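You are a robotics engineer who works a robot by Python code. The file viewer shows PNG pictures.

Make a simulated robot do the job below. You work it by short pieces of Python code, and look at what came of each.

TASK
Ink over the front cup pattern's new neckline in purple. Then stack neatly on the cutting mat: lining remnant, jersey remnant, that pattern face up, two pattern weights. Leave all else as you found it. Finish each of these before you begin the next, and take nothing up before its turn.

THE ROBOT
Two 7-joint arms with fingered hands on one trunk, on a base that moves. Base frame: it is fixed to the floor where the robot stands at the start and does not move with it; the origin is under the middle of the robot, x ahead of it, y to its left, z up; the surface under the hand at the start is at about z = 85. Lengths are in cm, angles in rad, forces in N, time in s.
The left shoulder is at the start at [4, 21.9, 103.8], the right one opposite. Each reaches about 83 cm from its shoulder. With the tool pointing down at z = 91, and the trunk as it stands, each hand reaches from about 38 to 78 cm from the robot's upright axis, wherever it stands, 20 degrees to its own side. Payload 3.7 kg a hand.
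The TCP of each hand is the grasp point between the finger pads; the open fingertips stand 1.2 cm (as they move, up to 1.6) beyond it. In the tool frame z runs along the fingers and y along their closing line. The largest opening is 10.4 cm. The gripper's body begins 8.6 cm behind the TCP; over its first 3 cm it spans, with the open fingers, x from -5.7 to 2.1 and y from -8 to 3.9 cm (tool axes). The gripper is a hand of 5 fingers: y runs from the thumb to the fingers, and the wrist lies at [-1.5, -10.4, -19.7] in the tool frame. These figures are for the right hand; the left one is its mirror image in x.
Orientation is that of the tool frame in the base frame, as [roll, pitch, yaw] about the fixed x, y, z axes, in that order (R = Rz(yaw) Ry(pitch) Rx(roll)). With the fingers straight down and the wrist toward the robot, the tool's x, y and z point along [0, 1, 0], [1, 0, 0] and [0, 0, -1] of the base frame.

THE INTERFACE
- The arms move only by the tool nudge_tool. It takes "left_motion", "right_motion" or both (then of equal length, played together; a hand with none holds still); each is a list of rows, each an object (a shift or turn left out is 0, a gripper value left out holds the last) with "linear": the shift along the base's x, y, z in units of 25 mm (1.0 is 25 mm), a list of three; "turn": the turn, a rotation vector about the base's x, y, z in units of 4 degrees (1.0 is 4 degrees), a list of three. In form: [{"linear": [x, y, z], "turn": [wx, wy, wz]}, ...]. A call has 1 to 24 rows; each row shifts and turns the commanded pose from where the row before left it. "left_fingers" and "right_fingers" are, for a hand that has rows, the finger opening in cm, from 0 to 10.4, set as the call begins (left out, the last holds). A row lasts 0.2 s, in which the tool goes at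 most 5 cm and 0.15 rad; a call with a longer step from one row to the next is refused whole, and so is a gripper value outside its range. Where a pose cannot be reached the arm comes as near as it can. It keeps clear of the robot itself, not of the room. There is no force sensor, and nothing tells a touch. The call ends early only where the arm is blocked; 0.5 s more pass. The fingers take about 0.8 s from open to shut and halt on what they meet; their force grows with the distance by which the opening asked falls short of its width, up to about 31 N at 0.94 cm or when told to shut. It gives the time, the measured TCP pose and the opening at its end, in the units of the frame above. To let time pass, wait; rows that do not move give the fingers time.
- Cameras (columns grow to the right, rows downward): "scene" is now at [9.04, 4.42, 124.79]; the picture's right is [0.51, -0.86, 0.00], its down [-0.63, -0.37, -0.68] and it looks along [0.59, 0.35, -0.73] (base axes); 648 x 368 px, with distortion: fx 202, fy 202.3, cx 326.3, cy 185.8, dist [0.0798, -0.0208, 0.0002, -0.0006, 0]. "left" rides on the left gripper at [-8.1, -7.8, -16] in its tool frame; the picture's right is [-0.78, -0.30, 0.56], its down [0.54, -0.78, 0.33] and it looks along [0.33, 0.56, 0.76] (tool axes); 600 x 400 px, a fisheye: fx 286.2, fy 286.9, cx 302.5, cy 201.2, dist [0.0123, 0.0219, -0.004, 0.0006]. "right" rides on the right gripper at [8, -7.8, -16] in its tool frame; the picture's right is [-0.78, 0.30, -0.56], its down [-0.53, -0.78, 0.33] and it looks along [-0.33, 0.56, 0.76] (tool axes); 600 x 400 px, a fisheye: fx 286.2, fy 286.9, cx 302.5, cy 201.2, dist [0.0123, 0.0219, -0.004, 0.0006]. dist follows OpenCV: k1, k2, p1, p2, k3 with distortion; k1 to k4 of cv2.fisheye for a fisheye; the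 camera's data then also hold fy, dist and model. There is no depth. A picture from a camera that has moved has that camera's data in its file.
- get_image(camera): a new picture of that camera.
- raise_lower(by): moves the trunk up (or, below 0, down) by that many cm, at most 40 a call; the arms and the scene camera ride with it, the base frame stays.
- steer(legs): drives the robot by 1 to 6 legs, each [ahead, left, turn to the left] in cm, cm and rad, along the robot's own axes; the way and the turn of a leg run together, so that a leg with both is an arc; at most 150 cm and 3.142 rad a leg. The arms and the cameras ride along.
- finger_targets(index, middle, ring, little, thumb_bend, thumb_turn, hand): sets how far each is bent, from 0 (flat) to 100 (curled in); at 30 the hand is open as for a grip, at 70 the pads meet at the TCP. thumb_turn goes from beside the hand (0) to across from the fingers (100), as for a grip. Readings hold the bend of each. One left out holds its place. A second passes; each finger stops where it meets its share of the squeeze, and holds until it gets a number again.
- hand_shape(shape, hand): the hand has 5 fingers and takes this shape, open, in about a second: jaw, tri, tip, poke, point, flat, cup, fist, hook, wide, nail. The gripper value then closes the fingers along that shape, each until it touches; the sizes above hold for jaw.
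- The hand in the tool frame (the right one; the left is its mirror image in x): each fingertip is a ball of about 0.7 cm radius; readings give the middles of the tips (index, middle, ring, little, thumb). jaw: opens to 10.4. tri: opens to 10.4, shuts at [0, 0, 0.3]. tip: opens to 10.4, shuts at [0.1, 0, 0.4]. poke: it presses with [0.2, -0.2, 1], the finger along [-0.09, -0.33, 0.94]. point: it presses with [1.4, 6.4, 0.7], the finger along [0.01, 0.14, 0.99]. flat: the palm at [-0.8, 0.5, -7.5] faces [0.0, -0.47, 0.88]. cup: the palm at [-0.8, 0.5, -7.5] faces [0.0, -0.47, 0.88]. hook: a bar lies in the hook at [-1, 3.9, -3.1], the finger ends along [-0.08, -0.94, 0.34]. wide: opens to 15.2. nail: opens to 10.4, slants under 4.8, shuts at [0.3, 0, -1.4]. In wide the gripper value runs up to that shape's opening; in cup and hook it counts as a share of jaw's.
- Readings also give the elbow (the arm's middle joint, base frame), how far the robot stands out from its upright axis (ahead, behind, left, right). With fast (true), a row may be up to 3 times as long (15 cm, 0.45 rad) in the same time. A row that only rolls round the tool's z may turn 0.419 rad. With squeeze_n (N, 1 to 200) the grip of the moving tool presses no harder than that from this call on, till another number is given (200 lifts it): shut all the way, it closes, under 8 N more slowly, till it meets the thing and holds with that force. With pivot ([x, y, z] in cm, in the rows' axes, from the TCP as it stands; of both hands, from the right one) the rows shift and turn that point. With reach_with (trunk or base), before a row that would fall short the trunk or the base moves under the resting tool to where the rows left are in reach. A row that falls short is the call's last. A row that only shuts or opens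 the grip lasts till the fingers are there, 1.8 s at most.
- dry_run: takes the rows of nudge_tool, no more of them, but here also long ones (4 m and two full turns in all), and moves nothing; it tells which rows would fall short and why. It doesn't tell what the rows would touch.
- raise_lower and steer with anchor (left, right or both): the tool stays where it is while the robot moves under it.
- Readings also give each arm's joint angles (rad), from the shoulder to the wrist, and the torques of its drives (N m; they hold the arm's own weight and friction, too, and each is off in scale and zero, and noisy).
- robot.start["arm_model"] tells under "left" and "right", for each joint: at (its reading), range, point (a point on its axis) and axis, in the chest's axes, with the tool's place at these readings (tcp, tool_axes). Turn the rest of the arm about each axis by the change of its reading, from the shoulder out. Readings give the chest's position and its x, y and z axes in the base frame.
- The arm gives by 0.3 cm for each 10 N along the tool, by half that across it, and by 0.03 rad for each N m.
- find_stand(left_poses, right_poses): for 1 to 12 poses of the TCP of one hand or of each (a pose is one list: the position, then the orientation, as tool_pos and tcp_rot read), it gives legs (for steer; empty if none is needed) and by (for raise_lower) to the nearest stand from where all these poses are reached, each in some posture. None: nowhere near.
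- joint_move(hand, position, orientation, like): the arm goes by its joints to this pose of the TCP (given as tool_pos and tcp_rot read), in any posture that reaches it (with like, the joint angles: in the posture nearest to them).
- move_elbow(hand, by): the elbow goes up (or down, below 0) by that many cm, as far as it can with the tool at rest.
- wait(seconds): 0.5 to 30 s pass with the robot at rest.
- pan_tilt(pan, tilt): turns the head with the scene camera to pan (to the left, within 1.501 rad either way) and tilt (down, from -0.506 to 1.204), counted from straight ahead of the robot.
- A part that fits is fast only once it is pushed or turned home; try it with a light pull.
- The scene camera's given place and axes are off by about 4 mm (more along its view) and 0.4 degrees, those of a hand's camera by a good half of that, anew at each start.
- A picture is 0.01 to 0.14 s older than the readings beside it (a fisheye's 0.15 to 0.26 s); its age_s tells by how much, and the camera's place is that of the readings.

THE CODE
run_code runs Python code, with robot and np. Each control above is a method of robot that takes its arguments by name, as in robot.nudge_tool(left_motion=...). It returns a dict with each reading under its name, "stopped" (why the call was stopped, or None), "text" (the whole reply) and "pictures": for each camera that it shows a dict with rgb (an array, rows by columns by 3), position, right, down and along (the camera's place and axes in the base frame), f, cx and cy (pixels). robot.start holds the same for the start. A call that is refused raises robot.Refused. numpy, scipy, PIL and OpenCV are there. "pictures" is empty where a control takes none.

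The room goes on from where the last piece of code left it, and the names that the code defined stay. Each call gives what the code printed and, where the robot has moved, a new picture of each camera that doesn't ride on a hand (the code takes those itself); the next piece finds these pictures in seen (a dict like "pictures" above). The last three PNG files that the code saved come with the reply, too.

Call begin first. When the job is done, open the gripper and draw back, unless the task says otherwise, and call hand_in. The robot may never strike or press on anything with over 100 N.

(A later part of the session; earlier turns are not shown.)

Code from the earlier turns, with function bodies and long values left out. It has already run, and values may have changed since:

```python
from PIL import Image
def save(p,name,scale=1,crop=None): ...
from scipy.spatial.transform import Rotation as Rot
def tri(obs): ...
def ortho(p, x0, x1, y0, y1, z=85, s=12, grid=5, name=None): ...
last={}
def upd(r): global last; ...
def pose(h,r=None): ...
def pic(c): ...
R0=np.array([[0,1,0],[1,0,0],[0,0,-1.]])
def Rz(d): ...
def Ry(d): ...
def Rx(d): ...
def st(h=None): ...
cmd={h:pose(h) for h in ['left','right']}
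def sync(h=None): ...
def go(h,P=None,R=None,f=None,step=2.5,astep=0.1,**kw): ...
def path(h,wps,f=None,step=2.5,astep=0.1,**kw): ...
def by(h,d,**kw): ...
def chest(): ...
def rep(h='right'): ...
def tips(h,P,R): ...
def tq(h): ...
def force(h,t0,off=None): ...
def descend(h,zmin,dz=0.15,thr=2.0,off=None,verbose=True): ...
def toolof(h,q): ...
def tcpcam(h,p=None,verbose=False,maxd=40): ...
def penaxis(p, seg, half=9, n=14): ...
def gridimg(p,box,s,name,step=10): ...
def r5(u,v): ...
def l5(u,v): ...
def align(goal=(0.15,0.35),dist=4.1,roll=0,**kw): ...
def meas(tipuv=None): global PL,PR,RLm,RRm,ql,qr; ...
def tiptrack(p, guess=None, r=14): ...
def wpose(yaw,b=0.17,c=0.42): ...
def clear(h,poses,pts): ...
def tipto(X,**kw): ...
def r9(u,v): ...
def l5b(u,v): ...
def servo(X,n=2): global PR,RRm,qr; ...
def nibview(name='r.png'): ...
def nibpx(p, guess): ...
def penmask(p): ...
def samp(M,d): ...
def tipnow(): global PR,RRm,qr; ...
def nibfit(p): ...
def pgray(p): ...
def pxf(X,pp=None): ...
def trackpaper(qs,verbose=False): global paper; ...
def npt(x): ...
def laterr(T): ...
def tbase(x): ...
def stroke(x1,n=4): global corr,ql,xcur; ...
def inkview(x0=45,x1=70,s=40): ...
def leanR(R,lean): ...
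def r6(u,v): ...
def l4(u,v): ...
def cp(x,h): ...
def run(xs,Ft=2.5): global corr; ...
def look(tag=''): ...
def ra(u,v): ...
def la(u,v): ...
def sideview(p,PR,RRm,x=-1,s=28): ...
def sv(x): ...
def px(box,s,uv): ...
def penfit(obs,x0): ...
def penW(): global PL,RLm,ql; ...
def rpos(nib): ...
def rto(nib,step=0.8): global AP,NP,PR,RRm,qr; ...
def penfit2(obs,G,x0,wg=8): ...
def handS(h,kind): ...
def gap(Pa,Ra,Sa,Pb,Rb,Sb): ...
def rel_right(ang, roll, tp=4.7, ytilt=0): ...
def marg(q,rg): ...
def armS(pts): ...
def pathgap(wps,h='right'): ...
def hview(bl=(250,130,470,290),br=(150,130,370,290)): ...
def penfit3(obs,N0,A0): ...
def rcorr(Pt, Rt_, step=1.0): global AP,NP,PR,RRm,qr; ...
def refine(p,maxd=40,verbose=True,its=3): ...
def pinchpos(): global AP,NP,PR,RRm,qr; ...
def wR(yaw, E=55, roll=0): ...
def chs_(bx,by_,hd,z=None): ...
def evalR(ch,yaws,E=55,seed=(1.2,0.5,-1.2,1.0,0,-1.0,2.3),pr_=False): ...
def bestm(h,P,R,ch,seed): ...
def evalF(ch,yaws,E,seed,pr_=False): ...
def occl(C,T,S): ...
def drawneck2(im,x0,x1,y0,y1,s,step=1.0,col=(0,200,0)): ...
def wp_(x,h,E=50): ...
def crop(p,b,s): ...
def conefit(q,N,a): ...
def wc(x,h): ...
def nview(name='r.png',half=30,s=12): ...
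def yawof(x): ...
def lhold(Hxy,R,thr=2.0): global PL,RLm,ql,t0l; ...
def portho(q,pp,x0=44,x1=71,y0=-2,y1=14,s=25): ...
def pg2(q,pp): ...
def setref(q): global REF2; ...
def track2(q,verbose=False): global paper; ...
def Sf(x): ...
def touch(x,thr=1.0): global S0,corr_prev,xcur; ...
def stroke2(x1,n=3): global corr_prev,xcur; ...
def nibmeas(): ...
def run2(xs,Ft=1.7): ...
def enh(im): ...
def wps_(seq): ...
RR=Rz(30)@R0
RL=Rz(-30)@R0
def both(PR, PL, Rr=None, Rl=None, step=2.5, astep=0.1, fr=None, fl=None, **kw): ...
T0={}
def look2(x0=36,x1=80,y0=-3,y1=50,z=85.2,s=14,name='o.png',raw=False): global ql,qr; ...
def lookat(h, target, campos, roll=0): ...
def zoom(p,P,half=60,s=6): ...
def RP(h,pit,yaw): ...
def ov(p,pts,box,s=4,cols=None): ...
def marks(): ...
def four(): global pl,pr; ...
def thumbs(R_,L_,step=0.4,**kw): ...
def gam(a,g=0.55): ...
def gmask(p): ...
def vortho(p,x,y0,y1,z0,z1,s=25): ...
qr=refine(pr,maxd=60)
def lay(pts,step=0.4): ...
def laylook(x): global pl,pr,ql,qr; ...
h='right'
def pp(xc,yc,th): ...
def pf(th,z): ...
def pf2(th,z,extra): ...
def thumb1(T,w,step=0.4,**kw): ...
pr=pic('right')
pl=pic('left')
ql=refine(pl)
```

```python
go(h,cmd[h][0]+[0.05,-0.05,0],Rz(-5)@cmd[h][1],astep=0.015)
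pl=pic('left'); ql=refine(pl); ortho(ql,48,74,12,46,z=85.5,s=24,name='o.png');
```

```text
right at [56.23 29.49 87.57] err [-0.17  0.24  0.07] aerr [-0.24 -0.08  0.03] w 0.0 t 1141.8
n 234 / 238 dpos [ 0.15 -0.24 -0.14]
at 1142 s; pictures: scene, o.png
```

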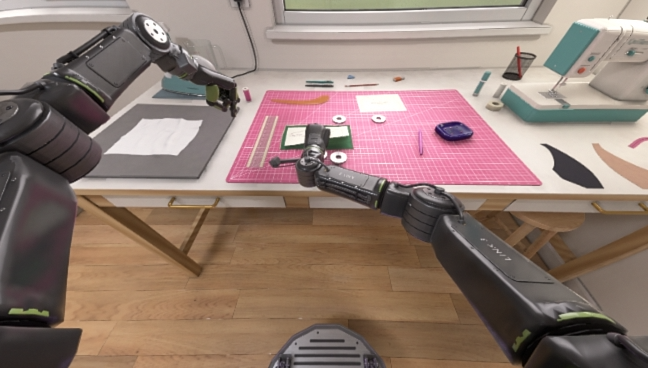

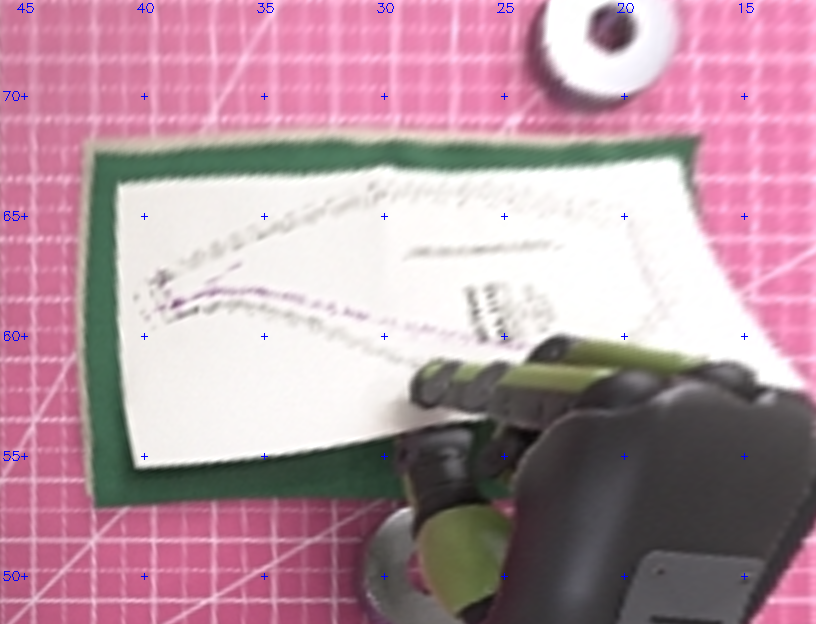

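```python
go(h,cmd[h][0]+[0.1,0,0],Rx(3)@Rz(-2.5)@cmd[h][1],astep=0.015)
pl=pic('left'); ql=refine(pl); a=ortho(ql,48,74,12,46,z=85.5,s=24)
go(h,None,None,f=1.2,verbose=False); upd(robot.wait(seconds=0.5))
by(h,[-1.6,0,0.1],step=0.2,verbose=False); by(h,[-2.4,0,0.9],step=0.4)
pl=pic('left'); ql=refine(pl); b=ortho(ql,48,74,12,46,z=85.5,s=24)
Image.fromarray(np.hstack([a,b])).save('o.png'); save(pic('right'),'r.png',2)
```

```text
right at [56.38 29.56 87.44] err [-0.12  0.31 -0.06] aerr [-0.07  0.32 -0.2 ] w 0.0 t 1143.6
n 229 / 233 dpos [ 0.16 -0.25 -0.13]
right at [52.23 29.47 88.62] err [-0.27  0.22  0.12] aerr [-0.08  0.2  -0.09] w 1.2 t 1150.2
n 238 / 242 dpos [ 0.16 -0.23 -0.14]
at 1150 s; pictures: scene, o.png, r.png
```

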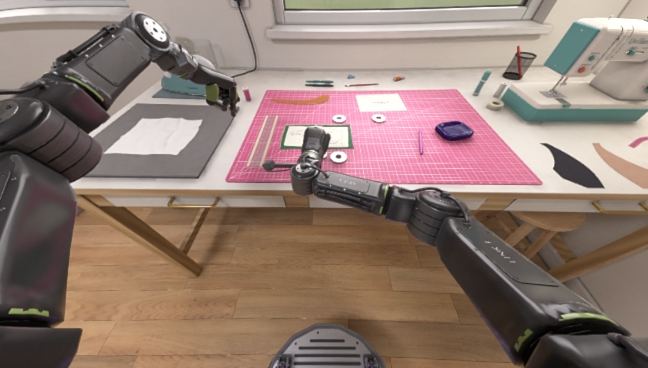

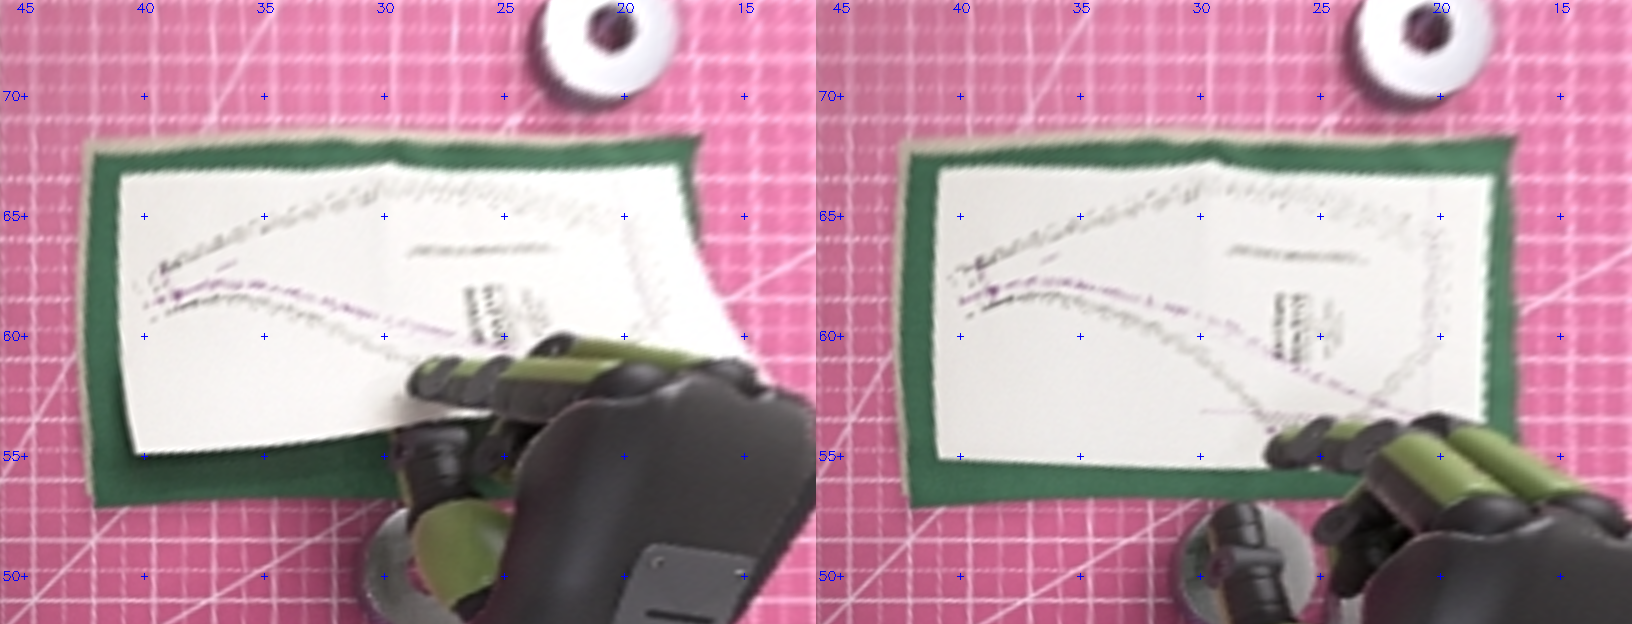

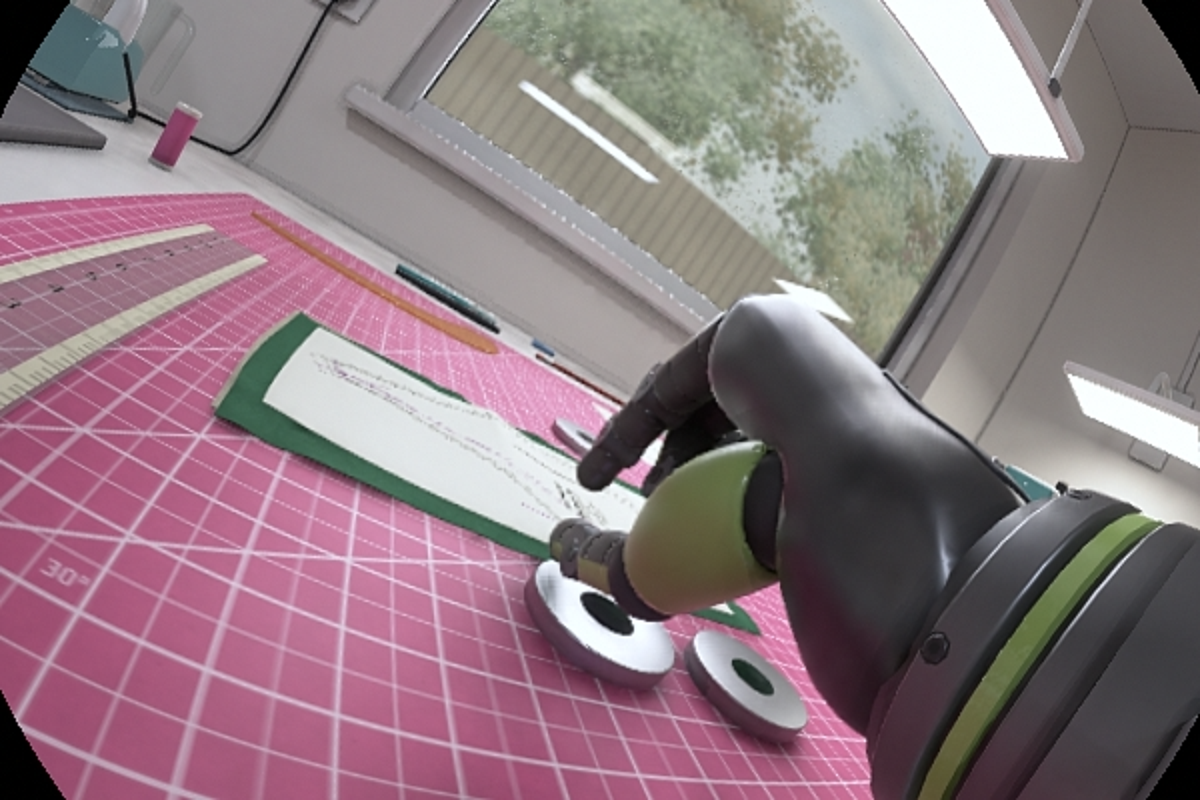

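```python
go(h,[50,25,96],step=2,verbose=False)
path(h,[([47,16,97],RP(h,25,15)),([44,10,97],RR)],verbose=False)
go('left',[44,44,97],RL,verbose=False)
upd(robot.steer(legs=[[10,0,0]])); sync(); st(); print(chest()[0])
look2(x0=42,x1=77,y0=8,y1=48,z=85.5,s=20)
ortho(qr,44,56,16,34,z=85.85,s=50,grid=1,name='or.png'); ortho(ql,44,56,16,34,z=85.85,s=50,grid=1,name='ol.png');
```

```text
left [53.99 44.   96.76] rel [  0.01   0.03 -29.95] w 0.01 poke q [1.904, 0.798, -1.831, 1.557, 1.653, -0.927, 0.246] elbow [ 22.09  68.21 116.61]
right [53.84 10.41 97.13] rel [ 0.1   0.06 29.81] w 1.2 tip q [1.471, 0.703, -1.176, 1.588, 1.283, -1.288, 0.34] elbow [ 25.79 -15.99 107.9 ]
[ -3.6   24.74 109.5 ]
n 294 / 300 dpos [ 0.54 -0.09 -0.37]
n 452 / 462 dpos [ 0.27 -0.13 -0.15]
at 1159 s; pictures: scene, o.png, or.png, ol.png
```

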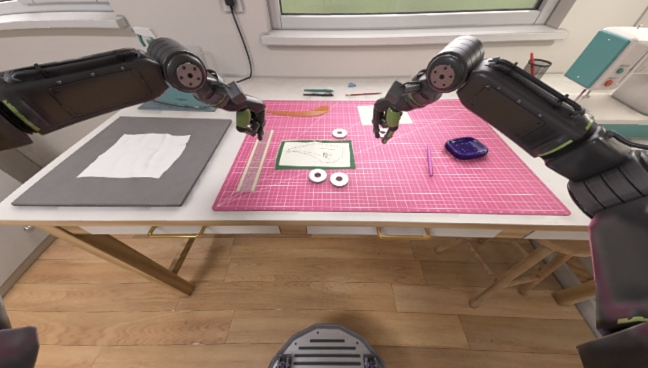

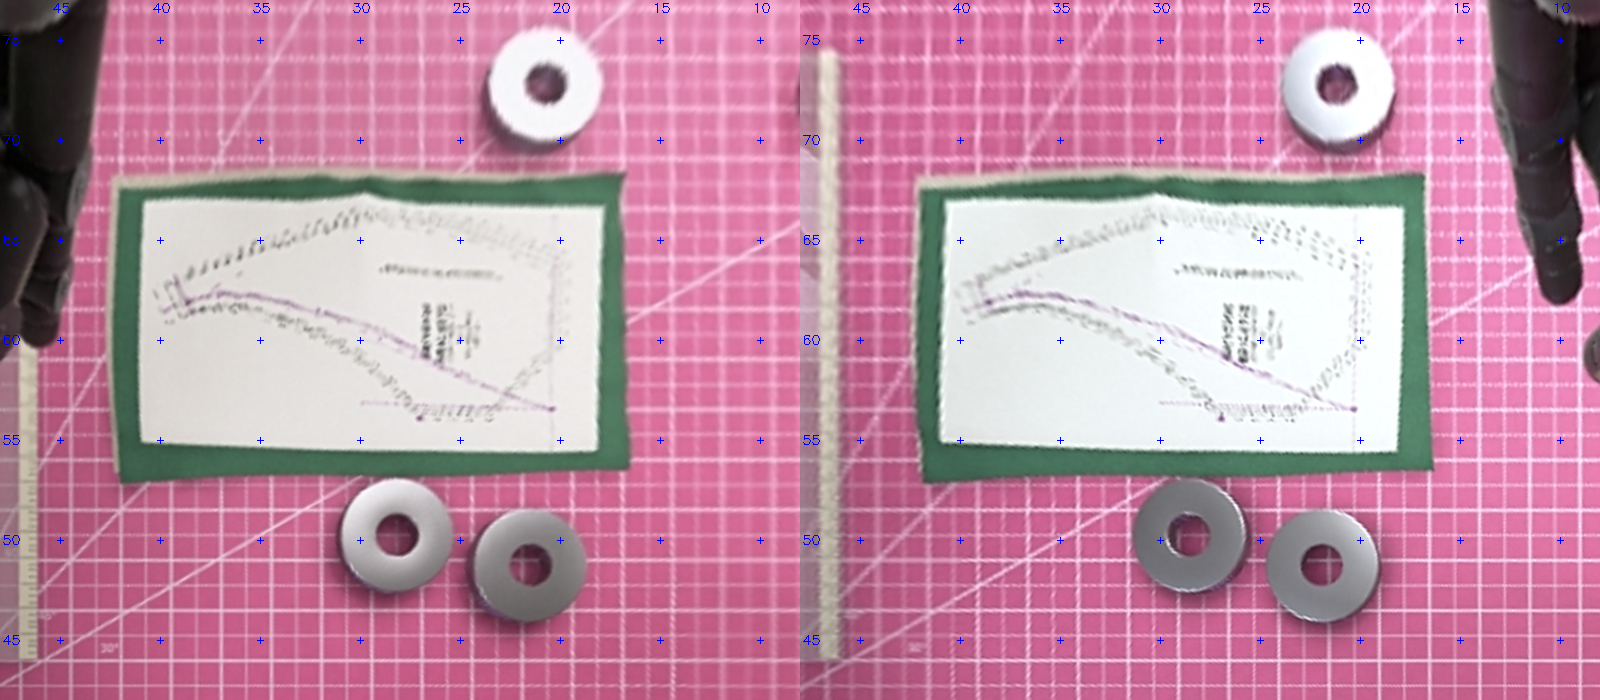

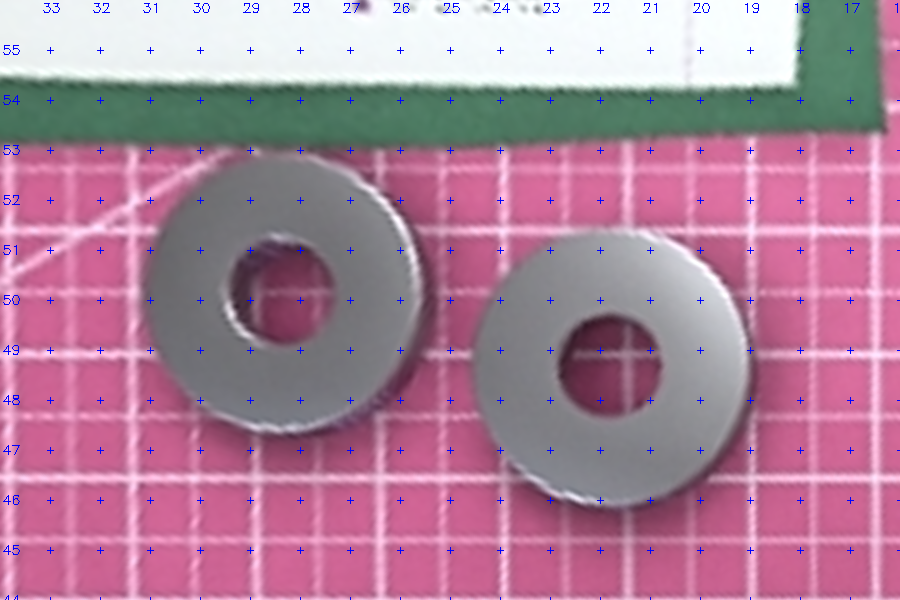

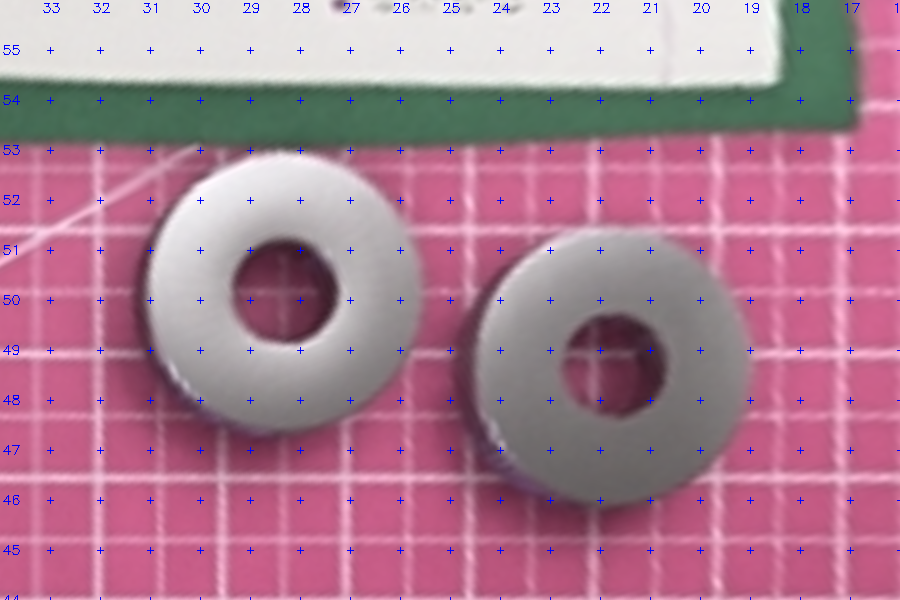

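```python
h='left'
upd(robot.hand_shape(shape='tri',hand=h)); sync(h)
go('right',[52,0,93],Rz(35)@R0,verbose=False)
WD=np.array([48.65,21.75]); WC=np.array([50.17,28.35])
RD=Rz(-45)@Ry(0.5)@R0
go(h,[WD[0]-0.4,WD[1]+0.1,93],RD,f=7.0,squeeze_n=12,verbose=False)
go(h,[WD[0]-0.4,WD[1]+0.1,87.6],step=1.2); rep(h)
P,R,q=tcpcam(h,verbose=True); print(P,np.degrees(Rot.from_matrix(R@RD.T).as_rotvec())); print(tips(h,P,R)[[0,1,4]]); save(q,'l.png',2); save(pic('right'),'r.png',2)
```

```text
left at [48.25 21.77 87.72] err [-0.   -0.08  0.12] aerr [-0.21  0.2   0.03] w 7.0 t 1166.0
w 7.0 bend [43.0, 43.0, 95.0, 96.0, 43.0, 99.0] tips [[-0.92, 4.21, 0.38], [0.89, 4.15, 0.39], [2.53, -0.66, -5.53], [3.58, -0.83, -6.12], [-0.04, -4.33, 0.31]] tq [17.15, 0.18, 6.46, -0.49, -0.32, 0.51, -0.07]
n 406 / 411 dpos [ 0.14 -0.24 -0.21]
[48.61 21.54 87.47] [-0.16  0.23  0.06]
[[50.93 17.92 87.05]
 [52.17 19.24 87.03]
 [45.51 24.57 87.2 ]]
at 1166 s; pictures: scene, l.png, r.png
```

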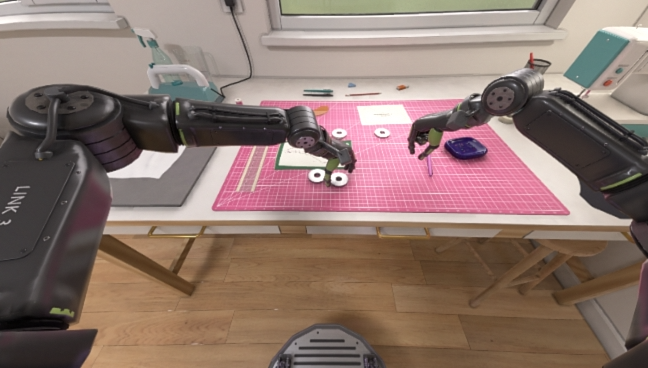

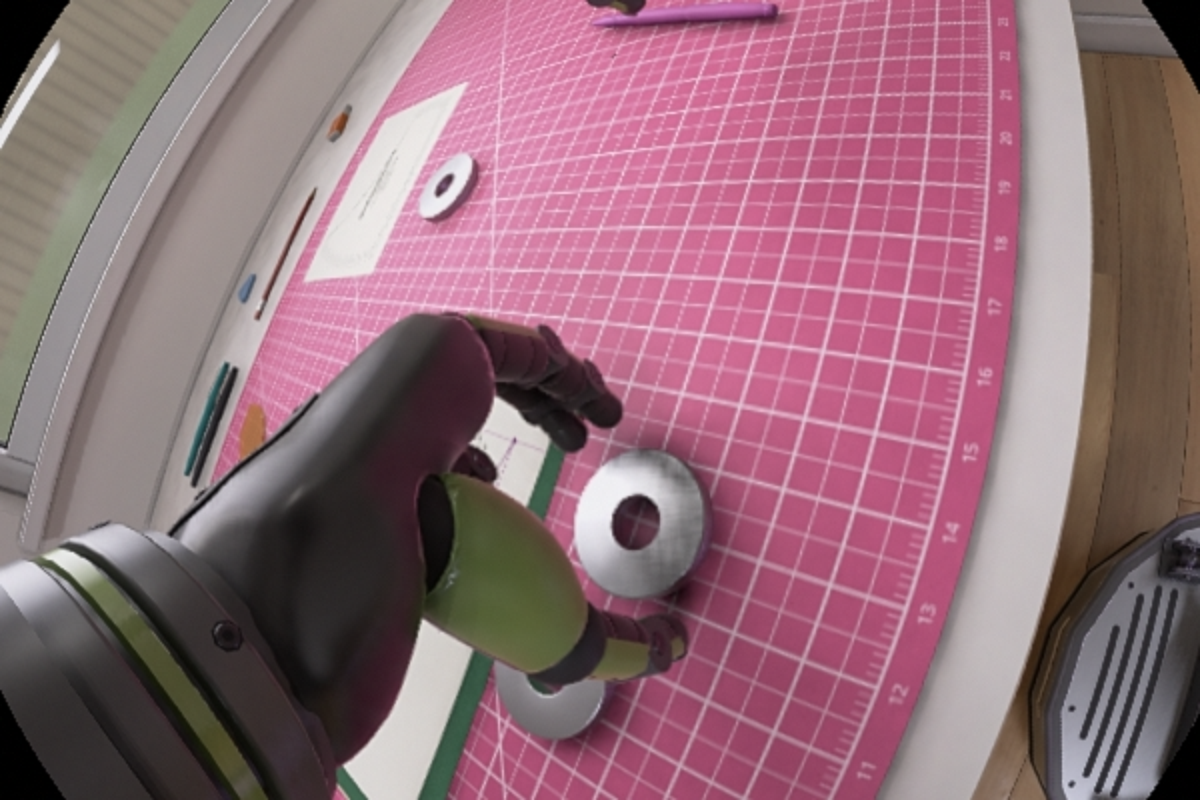

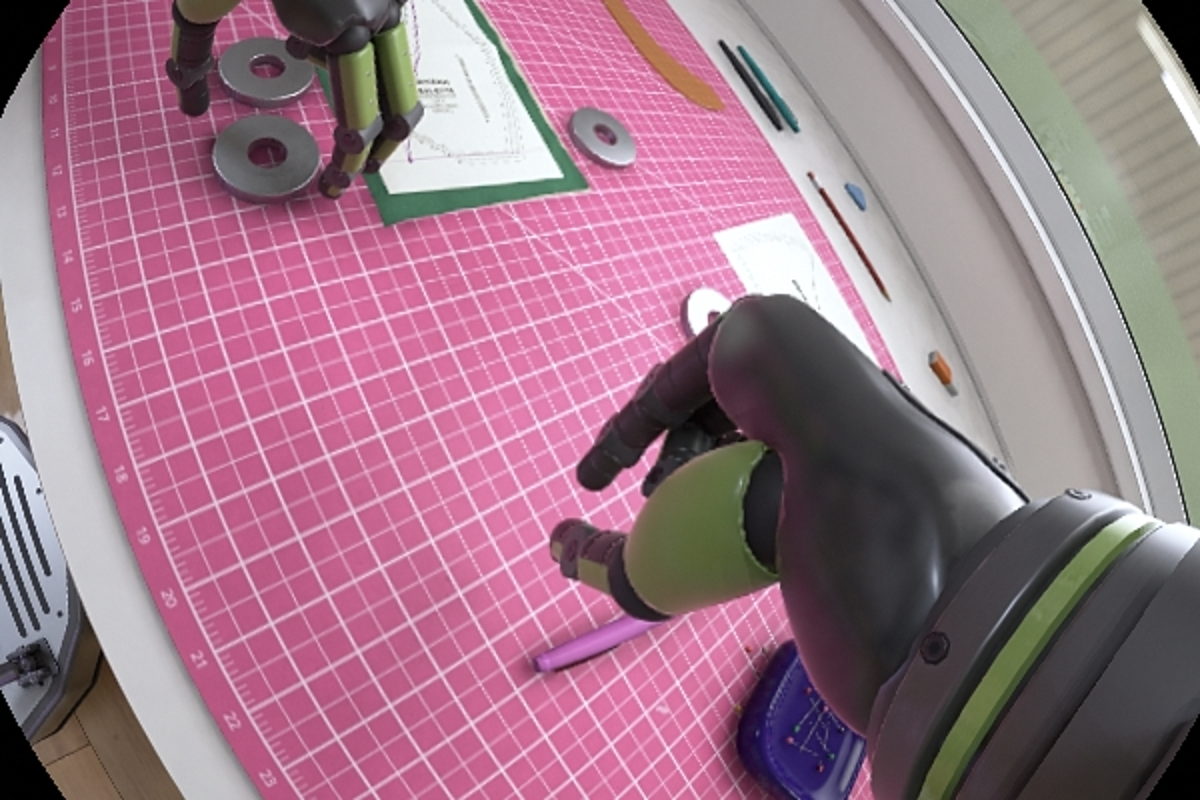

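```python
go(h,cmd[h][0]+[0,0.22,-0.65],step=0.4,verbose=False); T0[h]=tq(h); print(descend(h,85.8,dz=0.12,thr=2.0))
by(h,[0,0,0.2],verbose=False); P,R,q=tcpcam(h); print(P,tips(h,P,R)[[0,1,4]])
go(h,None,None,f=0,squeeze_n=12); upd(robot.wait(seconds=0.5)); rep(h)
P,R,q=tcpcam(h); print('grip',P,tips(h,P,R)[[0,1,4]]); ZG=P[2]; a=zoom(q,[48.65,21.75,85.8],half=80,s=4)
by(h,[0,0,2.4],step=0.4); rep(h)
P,R,q=tcpcam(h); b=zoom(q,P,half=80,s=4); print(P)
Image.fromarray(np.hstack([a,b])).save('z.png'); save(pic('right'),'r.png',2)
```

```text
cmd z 86.71 read 86.83 F [ 0.02 -0.31 -0.31]
cmd z 86.59 read 86.59 F [ 0.23 -0.1   0.07]
cmd z 86.47 read 86.42 F [ 0.06 -0.14  0.41]
cmd z 86.35 read 86.38 F [ 0.33 -0.49  1.69]
cmd z 86.23 read 86.42 F [ 1.16 -0.37  3.92]
True
[48.61 21.85 86.38] [[50.94 18.22 85.98]
 [52.2  19.49 85.94]
 [45.52 24.88 86.08]]
left at [48.39 21.98 86.41] err [ 0.14 -0.09 -0.02] aerr [0.03 0.2  0.09] w 4.89 t 1171.7
w 4.61 bend [52.0, 53.0, 99.0, 100.0, 52.0, 100.0] tips [[-0.88, 3.16, 0.35], [0.94, 3.03, 0.33], [2.44, -0.65, -6.17], [3.59, -0.77, -6.68], [0.01, -2.95, 0.27]] tq [15.37, -1.31, 5.32, -0.06, 0.01, 0.3, -0.06]
grip [48.61 21.88 86.42] [[50.22 19.02 86.05]
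 [51.42 20.4  86.06]
 [46.53 23.97 86.18]]
left at [48.39 21.93 88.9 ] err [ 0.14 -0.14  0.07] aerr [ 0.08 -0.09  0.03] w 3.85 t 1173.8
w 3.85 bend [55.0, 56.0, 100.0, 100.0, 56.0, 100.0] tips [[-0.8, 2.67, 0.31], [0.95, 2.5, 0.31], [2.47, -0.47, -6.47], [3.66, -0.46, -7.07], [-0.02, -2.7, 0.26]] tq [17.41, -0.37, 6.7, -0.73, -0.34, 0.61, 0.02]
[48.63 21.84 88.67]
at 1174 s; pictures: scene, z.png, r.png
```

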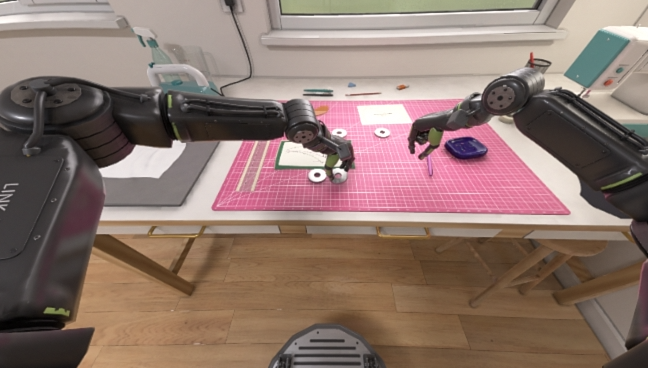

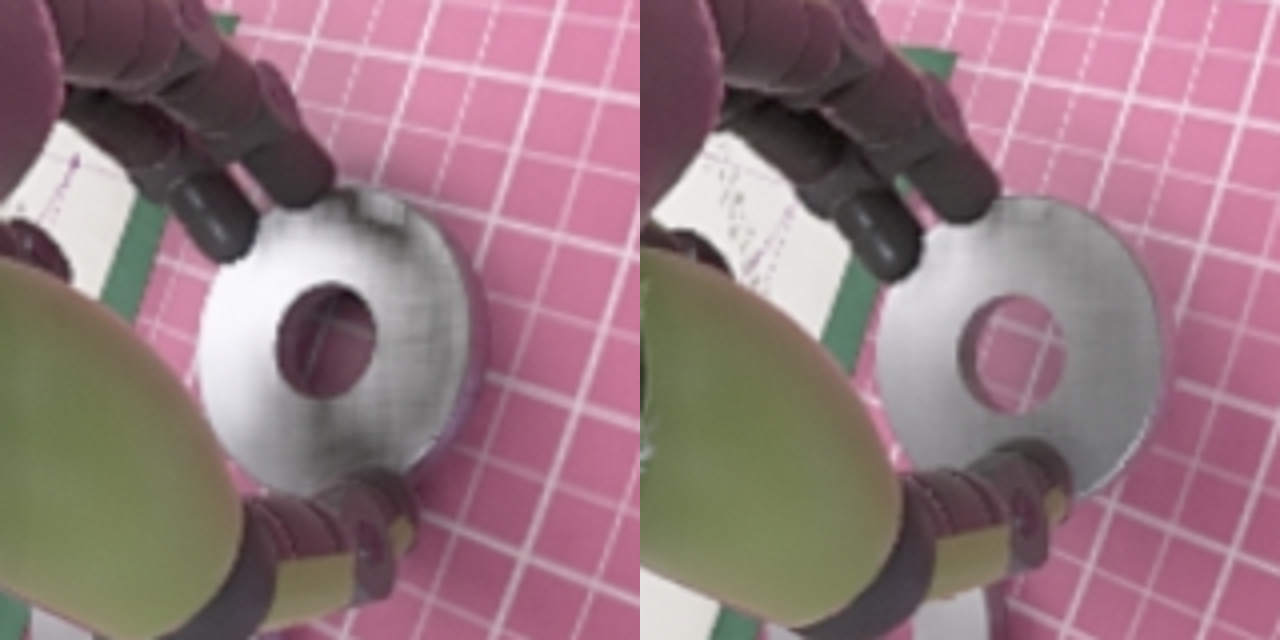

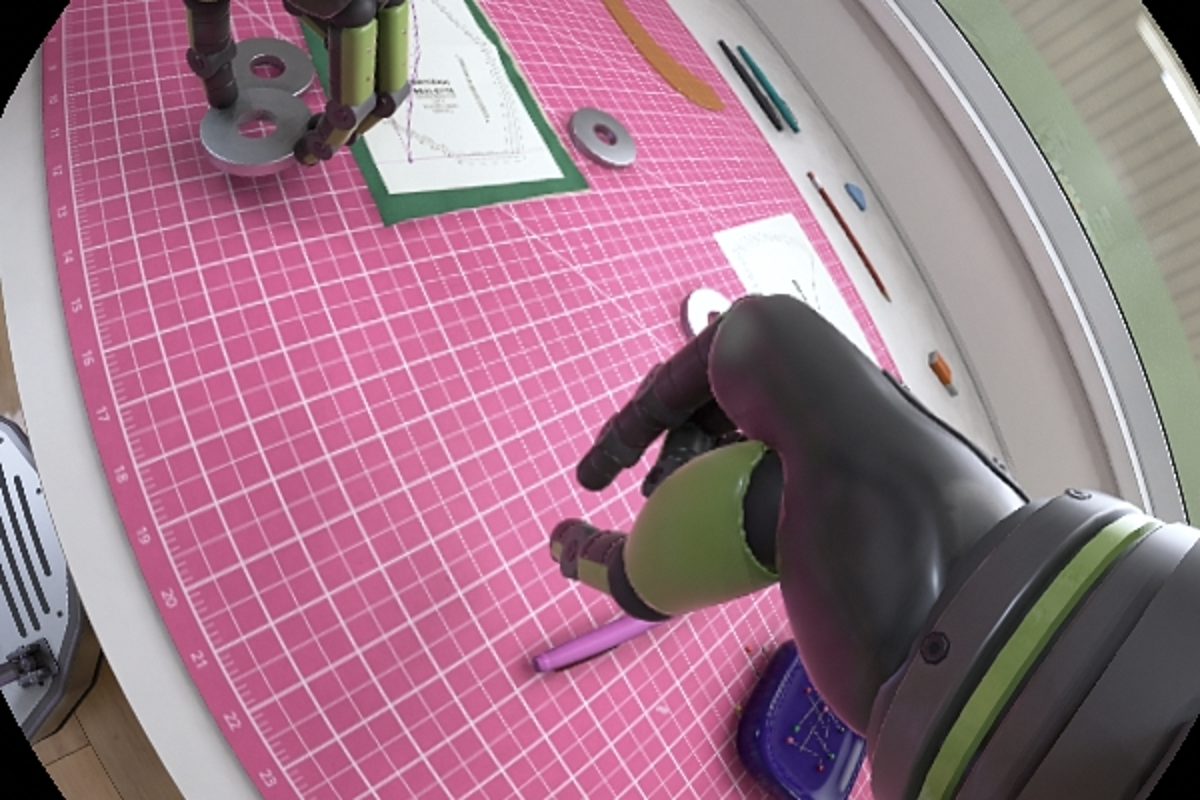

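```python
by(h,[0,0,-2.05],step=0.7); rep(h)
P,R,q=tcpcam(h); a=zoom(q,[48.65,21.75,85.8],half=80,s=4); print(P)
go(h,None,None,f=7.0); by(h,[0,0,2],step=0.7)
P,R,q=tcpcam(h); b=zoom(q,[48.65,21.75,85.8],half=80,s=4)
Image.fromarray(np.hstack([a,b])).save('z.png'); ortho(q,44,56,16,34,z=85.85,s=50,grid=1,name='ol.png');
```

```text
left at [48.47 21.99 87.11] err [ 0.22 -0.08  0.33] aerr [ 0.04 -0.13  0.03] w 3.85 t 1174.7
w 3.85 bend [55.0, 56.0, 100.0, 100.0, 55.0, 100.0] tips [[-0.8, 2.67, 0.31], [0.95, 2.5, 0.31], [2.47, -0.47, -6.47], [3.66, -0.46, -7.07], [-0.02, -2.7, 0.26]] tq [15.16, -1.32, 5.27, -0.3, -0.38, 0.56, -0.1]
[48.63 21.85 87.19]
left at [48.4  22.12 86.91] err [0.15 0.05 0.13] aerr [ 0.08 -0.09  0.03] w 6.86 t 1176.2
left at [48.35 22.   88.98] err [ 0.1  -0.07  0.2 ] aerr [-0.01 -0.09 -0.02] w 6.82 t 1177.2
at 1177 s; pictures: scene, z.png, ol.png
```

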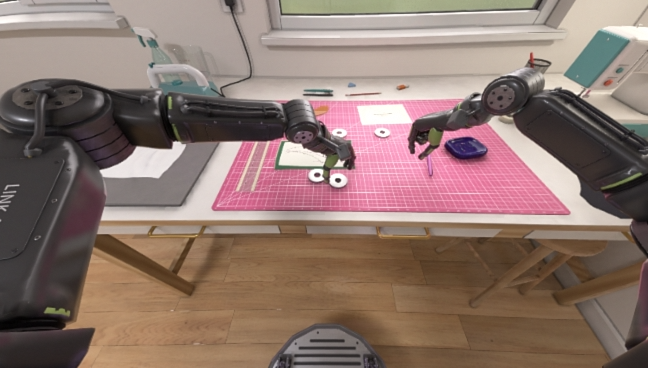

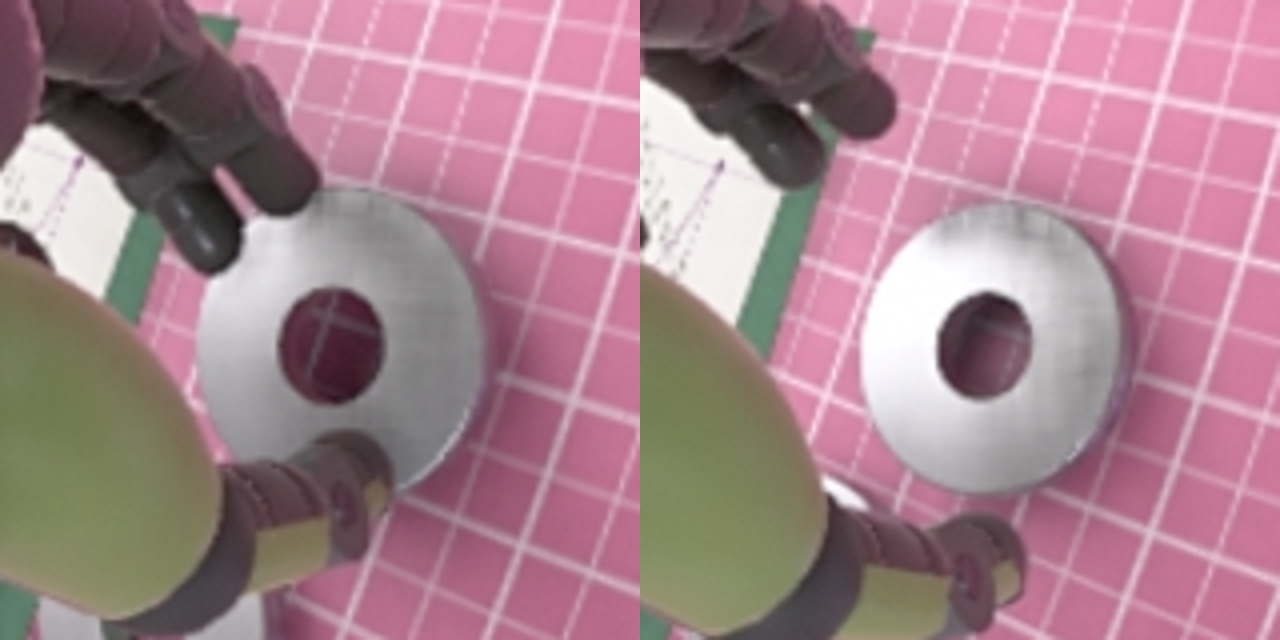

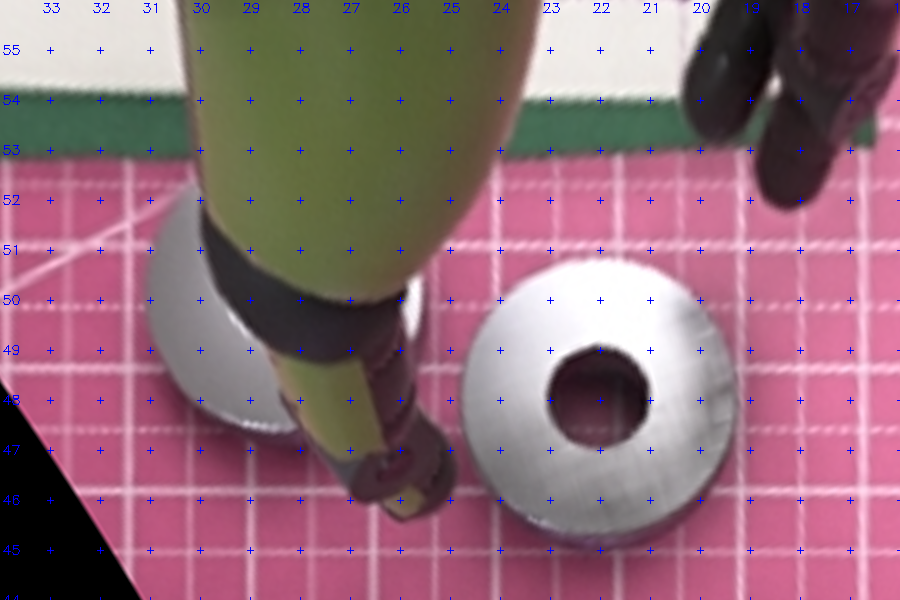

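```python
go(h,[47.7,22.1,91],verbose=False)
upd(robot.hand_shape(shape='nail',hand=h)); sync(h)
ims=[]
for w in (7,6.2,5.5,4.8,4.0,2.7):
    go(h,None,None,f=w,verbose=False,squeeze_n=6); upd(robot.wait(seconds=0.5)); print(w,last['left_grip_width'],last['left_bend'],np.array(last['left_fingertips'])[[0,4]].tolist())
    p=pic('left'); ims.append(np.array(Image.fromarray(gam(p['rgb'][140:360,200:380],0.7)).resize((450,550),Image.BICUBIC)))
Image.fromarray(np.vstack([np.hstack(ims[:3]),np.hstack(ims[3:])])).save('z.png')
```

```text
7 7.06 [43.0, 93.0, 95.0, 96.0, 43.0, 100.0] [[0.06, 4.23, 0.29], [0.12, -4.28, 0.18]]
6.2 6.44 [53.0, 97.0, 99.0, 100.0, 47.0, 100.0] [[-0.03, 3.17, -0.12], [-0.02, -3.22, -0.28]]
5.5 5.52 [54.0, 93.0, 95.0, 96.0, 38.0, 100.0] [[0.04, 3.51, -0.81], [-0.01, -3.49, -0.95]]
4.8 4.82 [59.0, 93.0, 96.0, 97.0, 38.0, 100.0] [[-0.1, 3.14, -1.34], [-0.1, -3.11, -1.42]]
4.0 4.05 [64.0, 93.0, 95.0, 96.0, 42.0, 100.0] [[-0.21, 2.63, -1.38], [-0.04, -2.76, -1.58]]
2.7 2.71 [71.0, 93.0, 95.0, 96.0, 50.0, 100.0] [[-0.19, 2.12, -1.42], [-0.26, -2.15, -1.43]]
at 1189 s; pictures: scene, z.png
```

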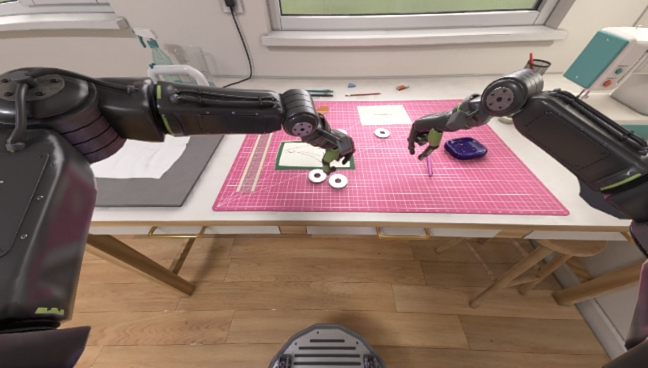

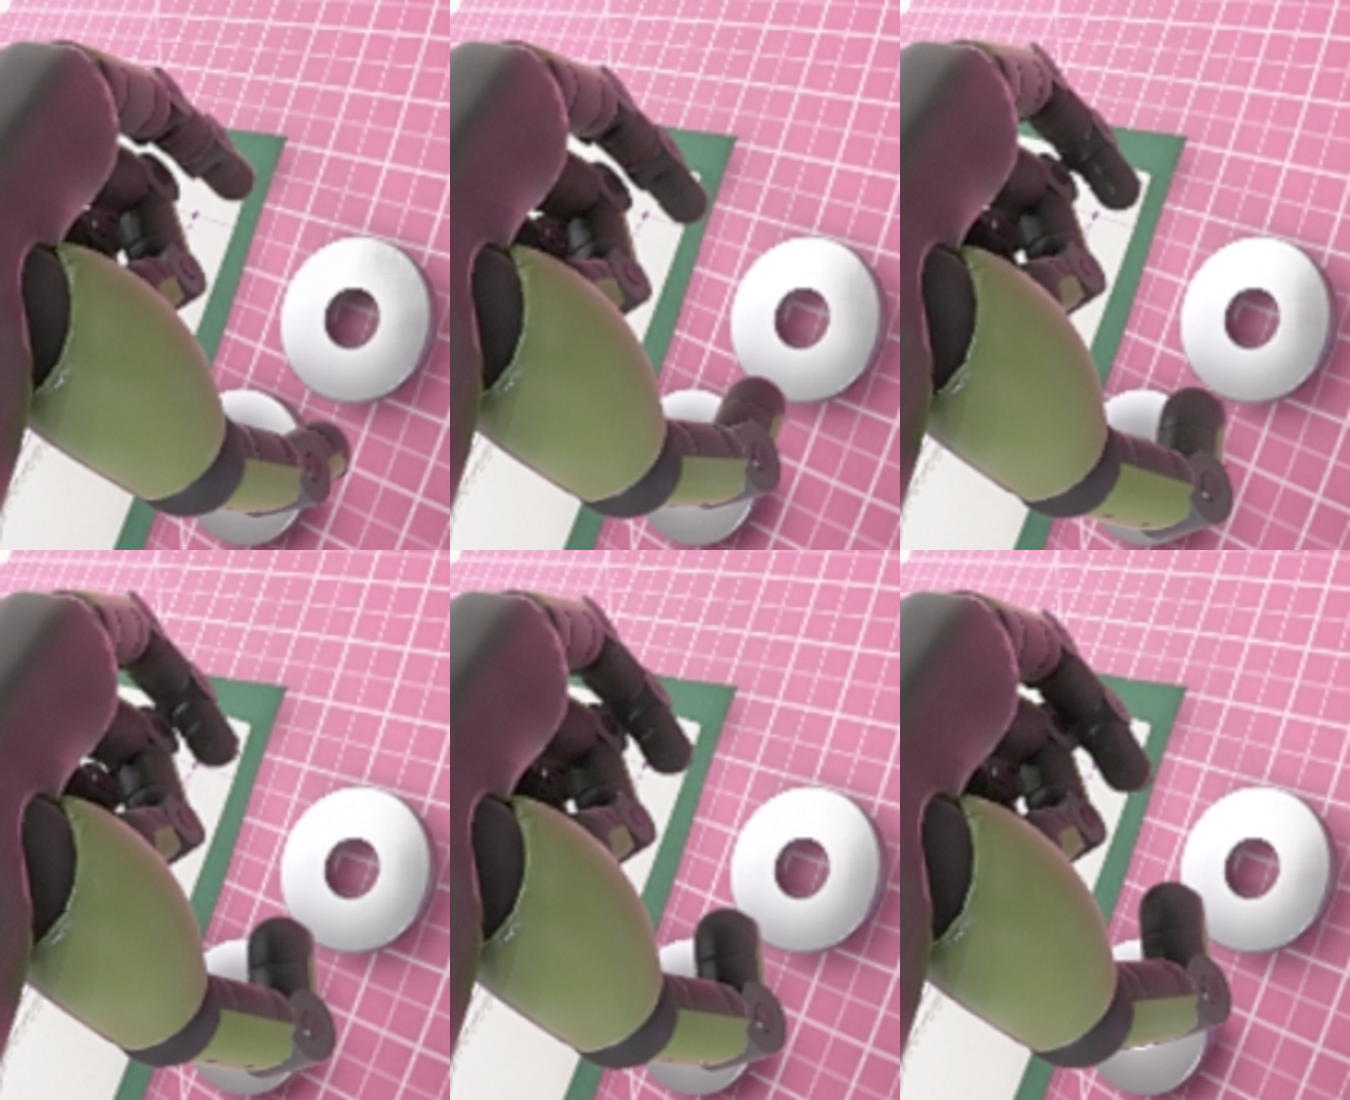

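```python
upd(robot.hand_shape(shape='tri',hand=h)); sync(h)
def centre_over(h,xy,z,R,n=2):
    for i in range(n):
        P,Rr,q=tcpcam(h); e=np.array([xy[0]-P[0],xy[1]-P[1],0])
        if np.linalg.norm(e)<0.08: break
        by(h,e,verbose=False)
    P,Rr,q=tcpcam(h); print('over',P); return P,Rr,q
WD=np.array([48.05,22.02]); RD=Rz(-45)@Ry(1.1)@R0
go(h,[WD[0]-0.35,WD[1]+0.25,87.3],RD,f=6.5,step=1.2,squeeze_n=6,verbose=False)
centre_over(h,WD+[-0.05,0.05],87.3,RD)
by(h,[0,0,-0.5],step=0.3,verbose=False); T0[h]=tq(h); print(descend(h,85.8,dz=0.1,thr=1.5))
P,R,q=tcpcam(h); print(P,tips(h,P,R)[[0,1,4]])
go(h,None,None,f=0,squeeze_n=6); upd(robot.wait(seconds=0.7)); rep(h); print(force(h,T0[h]))
P,R,q=tcpcam(h); print('grip',P,tips(h,P,R)[[0,1,4]]); ZG=P[2]; a=zoom(q,[WD[0],WD[1],85.8],half=80,s=4)
by(h,[0,0,1.4],step=0.35); rep(h)
P,R,q=tcpcam(h); b=zoom(q,P,half=80,s=4); print(P)
Image.fromarray(np.hstack([a,b])).save('z.png'); save(pic('right'),'r.png',5,crop=(60,0,260,130))
```

```text
over [48.05 22.09 87.08]
cmd z 86.60 read 86.60 F [ 0.77 -0.67  0.32]
cmd z 86.50 read 86.66 F [ 1.05 -1.23 -0.22]
cmd z 86.40 read 86.65 F [ 1.58 -1.    0.95]
cmd z 86.30 read 86.64 F [ 1.41 -0.18  3.62]
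True
[48.12 22.07 86.41] [[50.26 18.57 85.94]
 [51.4  19.98 85.92]
 [45.18 24.96 86.15]]
left at [47.86 22.24 86.61] err [ 0.16 -0.03  0.31] aerr [-0.35 -0.27  0.03] w 4.81 t 1195.9
w 4.8 bend [51.0, 51.0, 100.0, 100.0, 52.0, 100.0] tips [[-0.93, 3.29, 0.36], [0.89, 3.15, 0.39], [2.51, -0.62, -6.36], [3.63, -0.64, -6.98], [0.0, -2.94, 0.34]] tq [14.33, -0.39, 4.48, -0.22, -0.12, -0.2, -0.07]
[ 2.19 -2.73  2.01]
grip [48.09 22.04 86.33] [[49.76 19.06 85.94]
 [50.94 20.44 85.91]
 [46.   24.12 86.02]]
left at [47.65 22.17 87.74] err [-0.05 -0.1   0.04] aerr [-0.15 -0.23  0.09] w 3.02 t 1197.9
w 3.02 bend [58.0, 58.0, 97.0, 97.0, 59.0, 100.0] tips [[-0.89, 2.24, 0.4], [0.91, 2.27, 0.43], [2.48, -0.71, -5.83], [3.58, -0.75, -6.36], [-0.04, -2.11, 0.2]] tq [16.15, -0.04, 6.26, -0.59, -0.34, 0.55, -0.05]
[48.   22.11 87.57]
at 1199 s; pictures: scene, z.png, r.png
```

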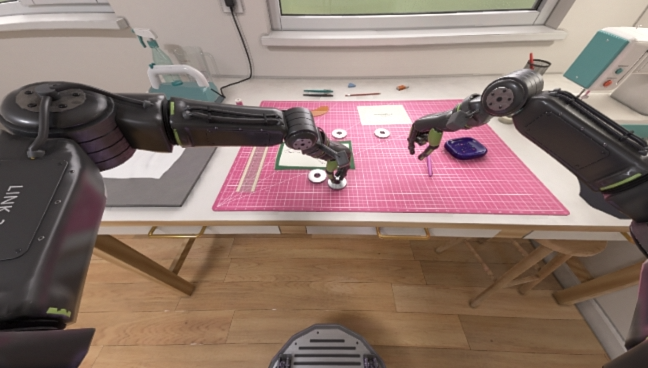

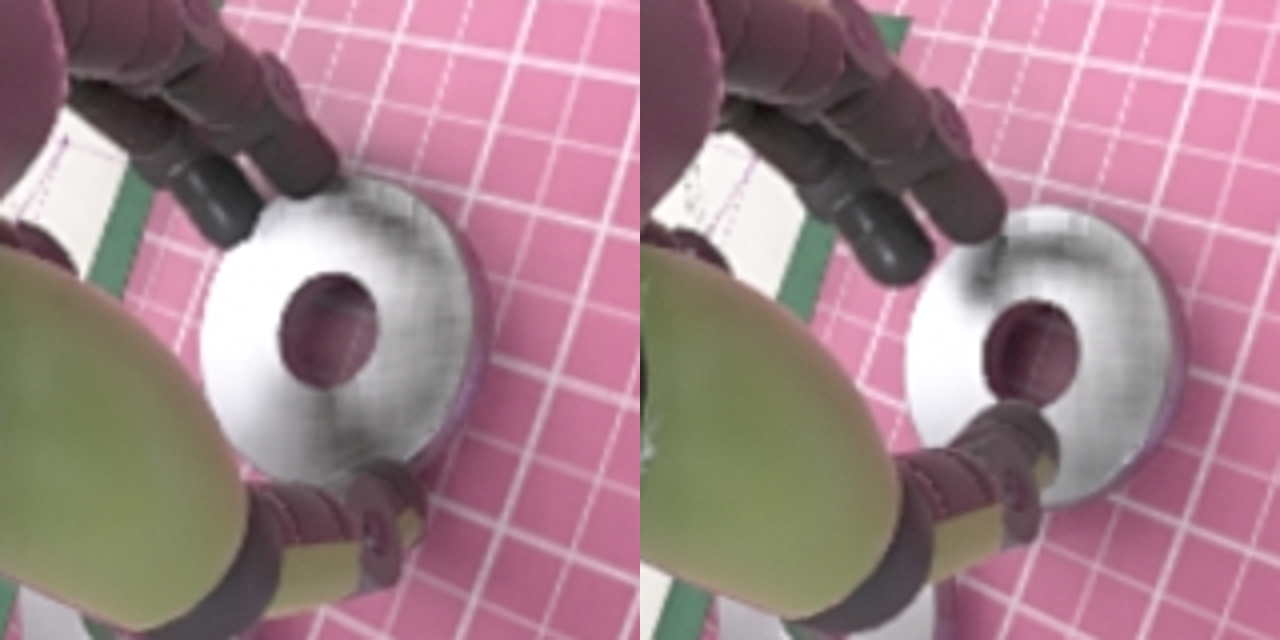

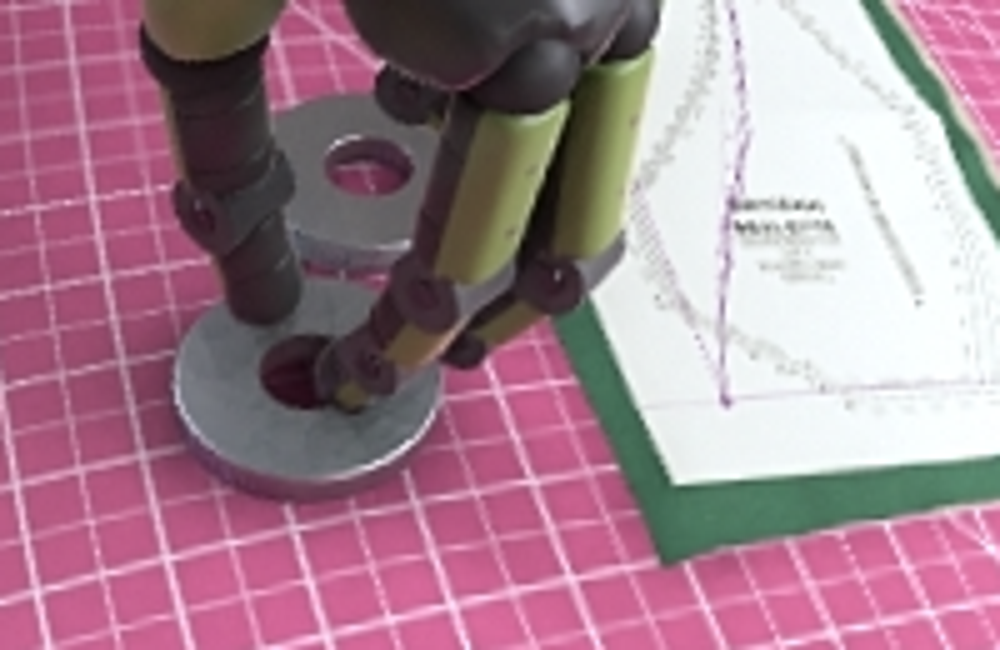

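```python
by(h,[0,0,4],step=1.5,verbose=False)
upd(robot.hand_shape(shape='poke',hand=h))
upd(robot.steer(legs=[[-6,0,0]])); sync()
go('right',[46,2,94],RR,verbose=False); go(h,[48,36,94],RL,verbose=False)
look2(x0=33,x1=56,y0=14,y1=38,z=85.85,s=32); print(chest()[0])
```

```text
n 369 / 374 dpos [ 0.3  -0.09 -0.05]
n 482 / 486 dpos [ 0.24 -0.24 -0.01]
[ -9.64  24.67 109.62]
at 1207 s; pictures: scene, o.png
```

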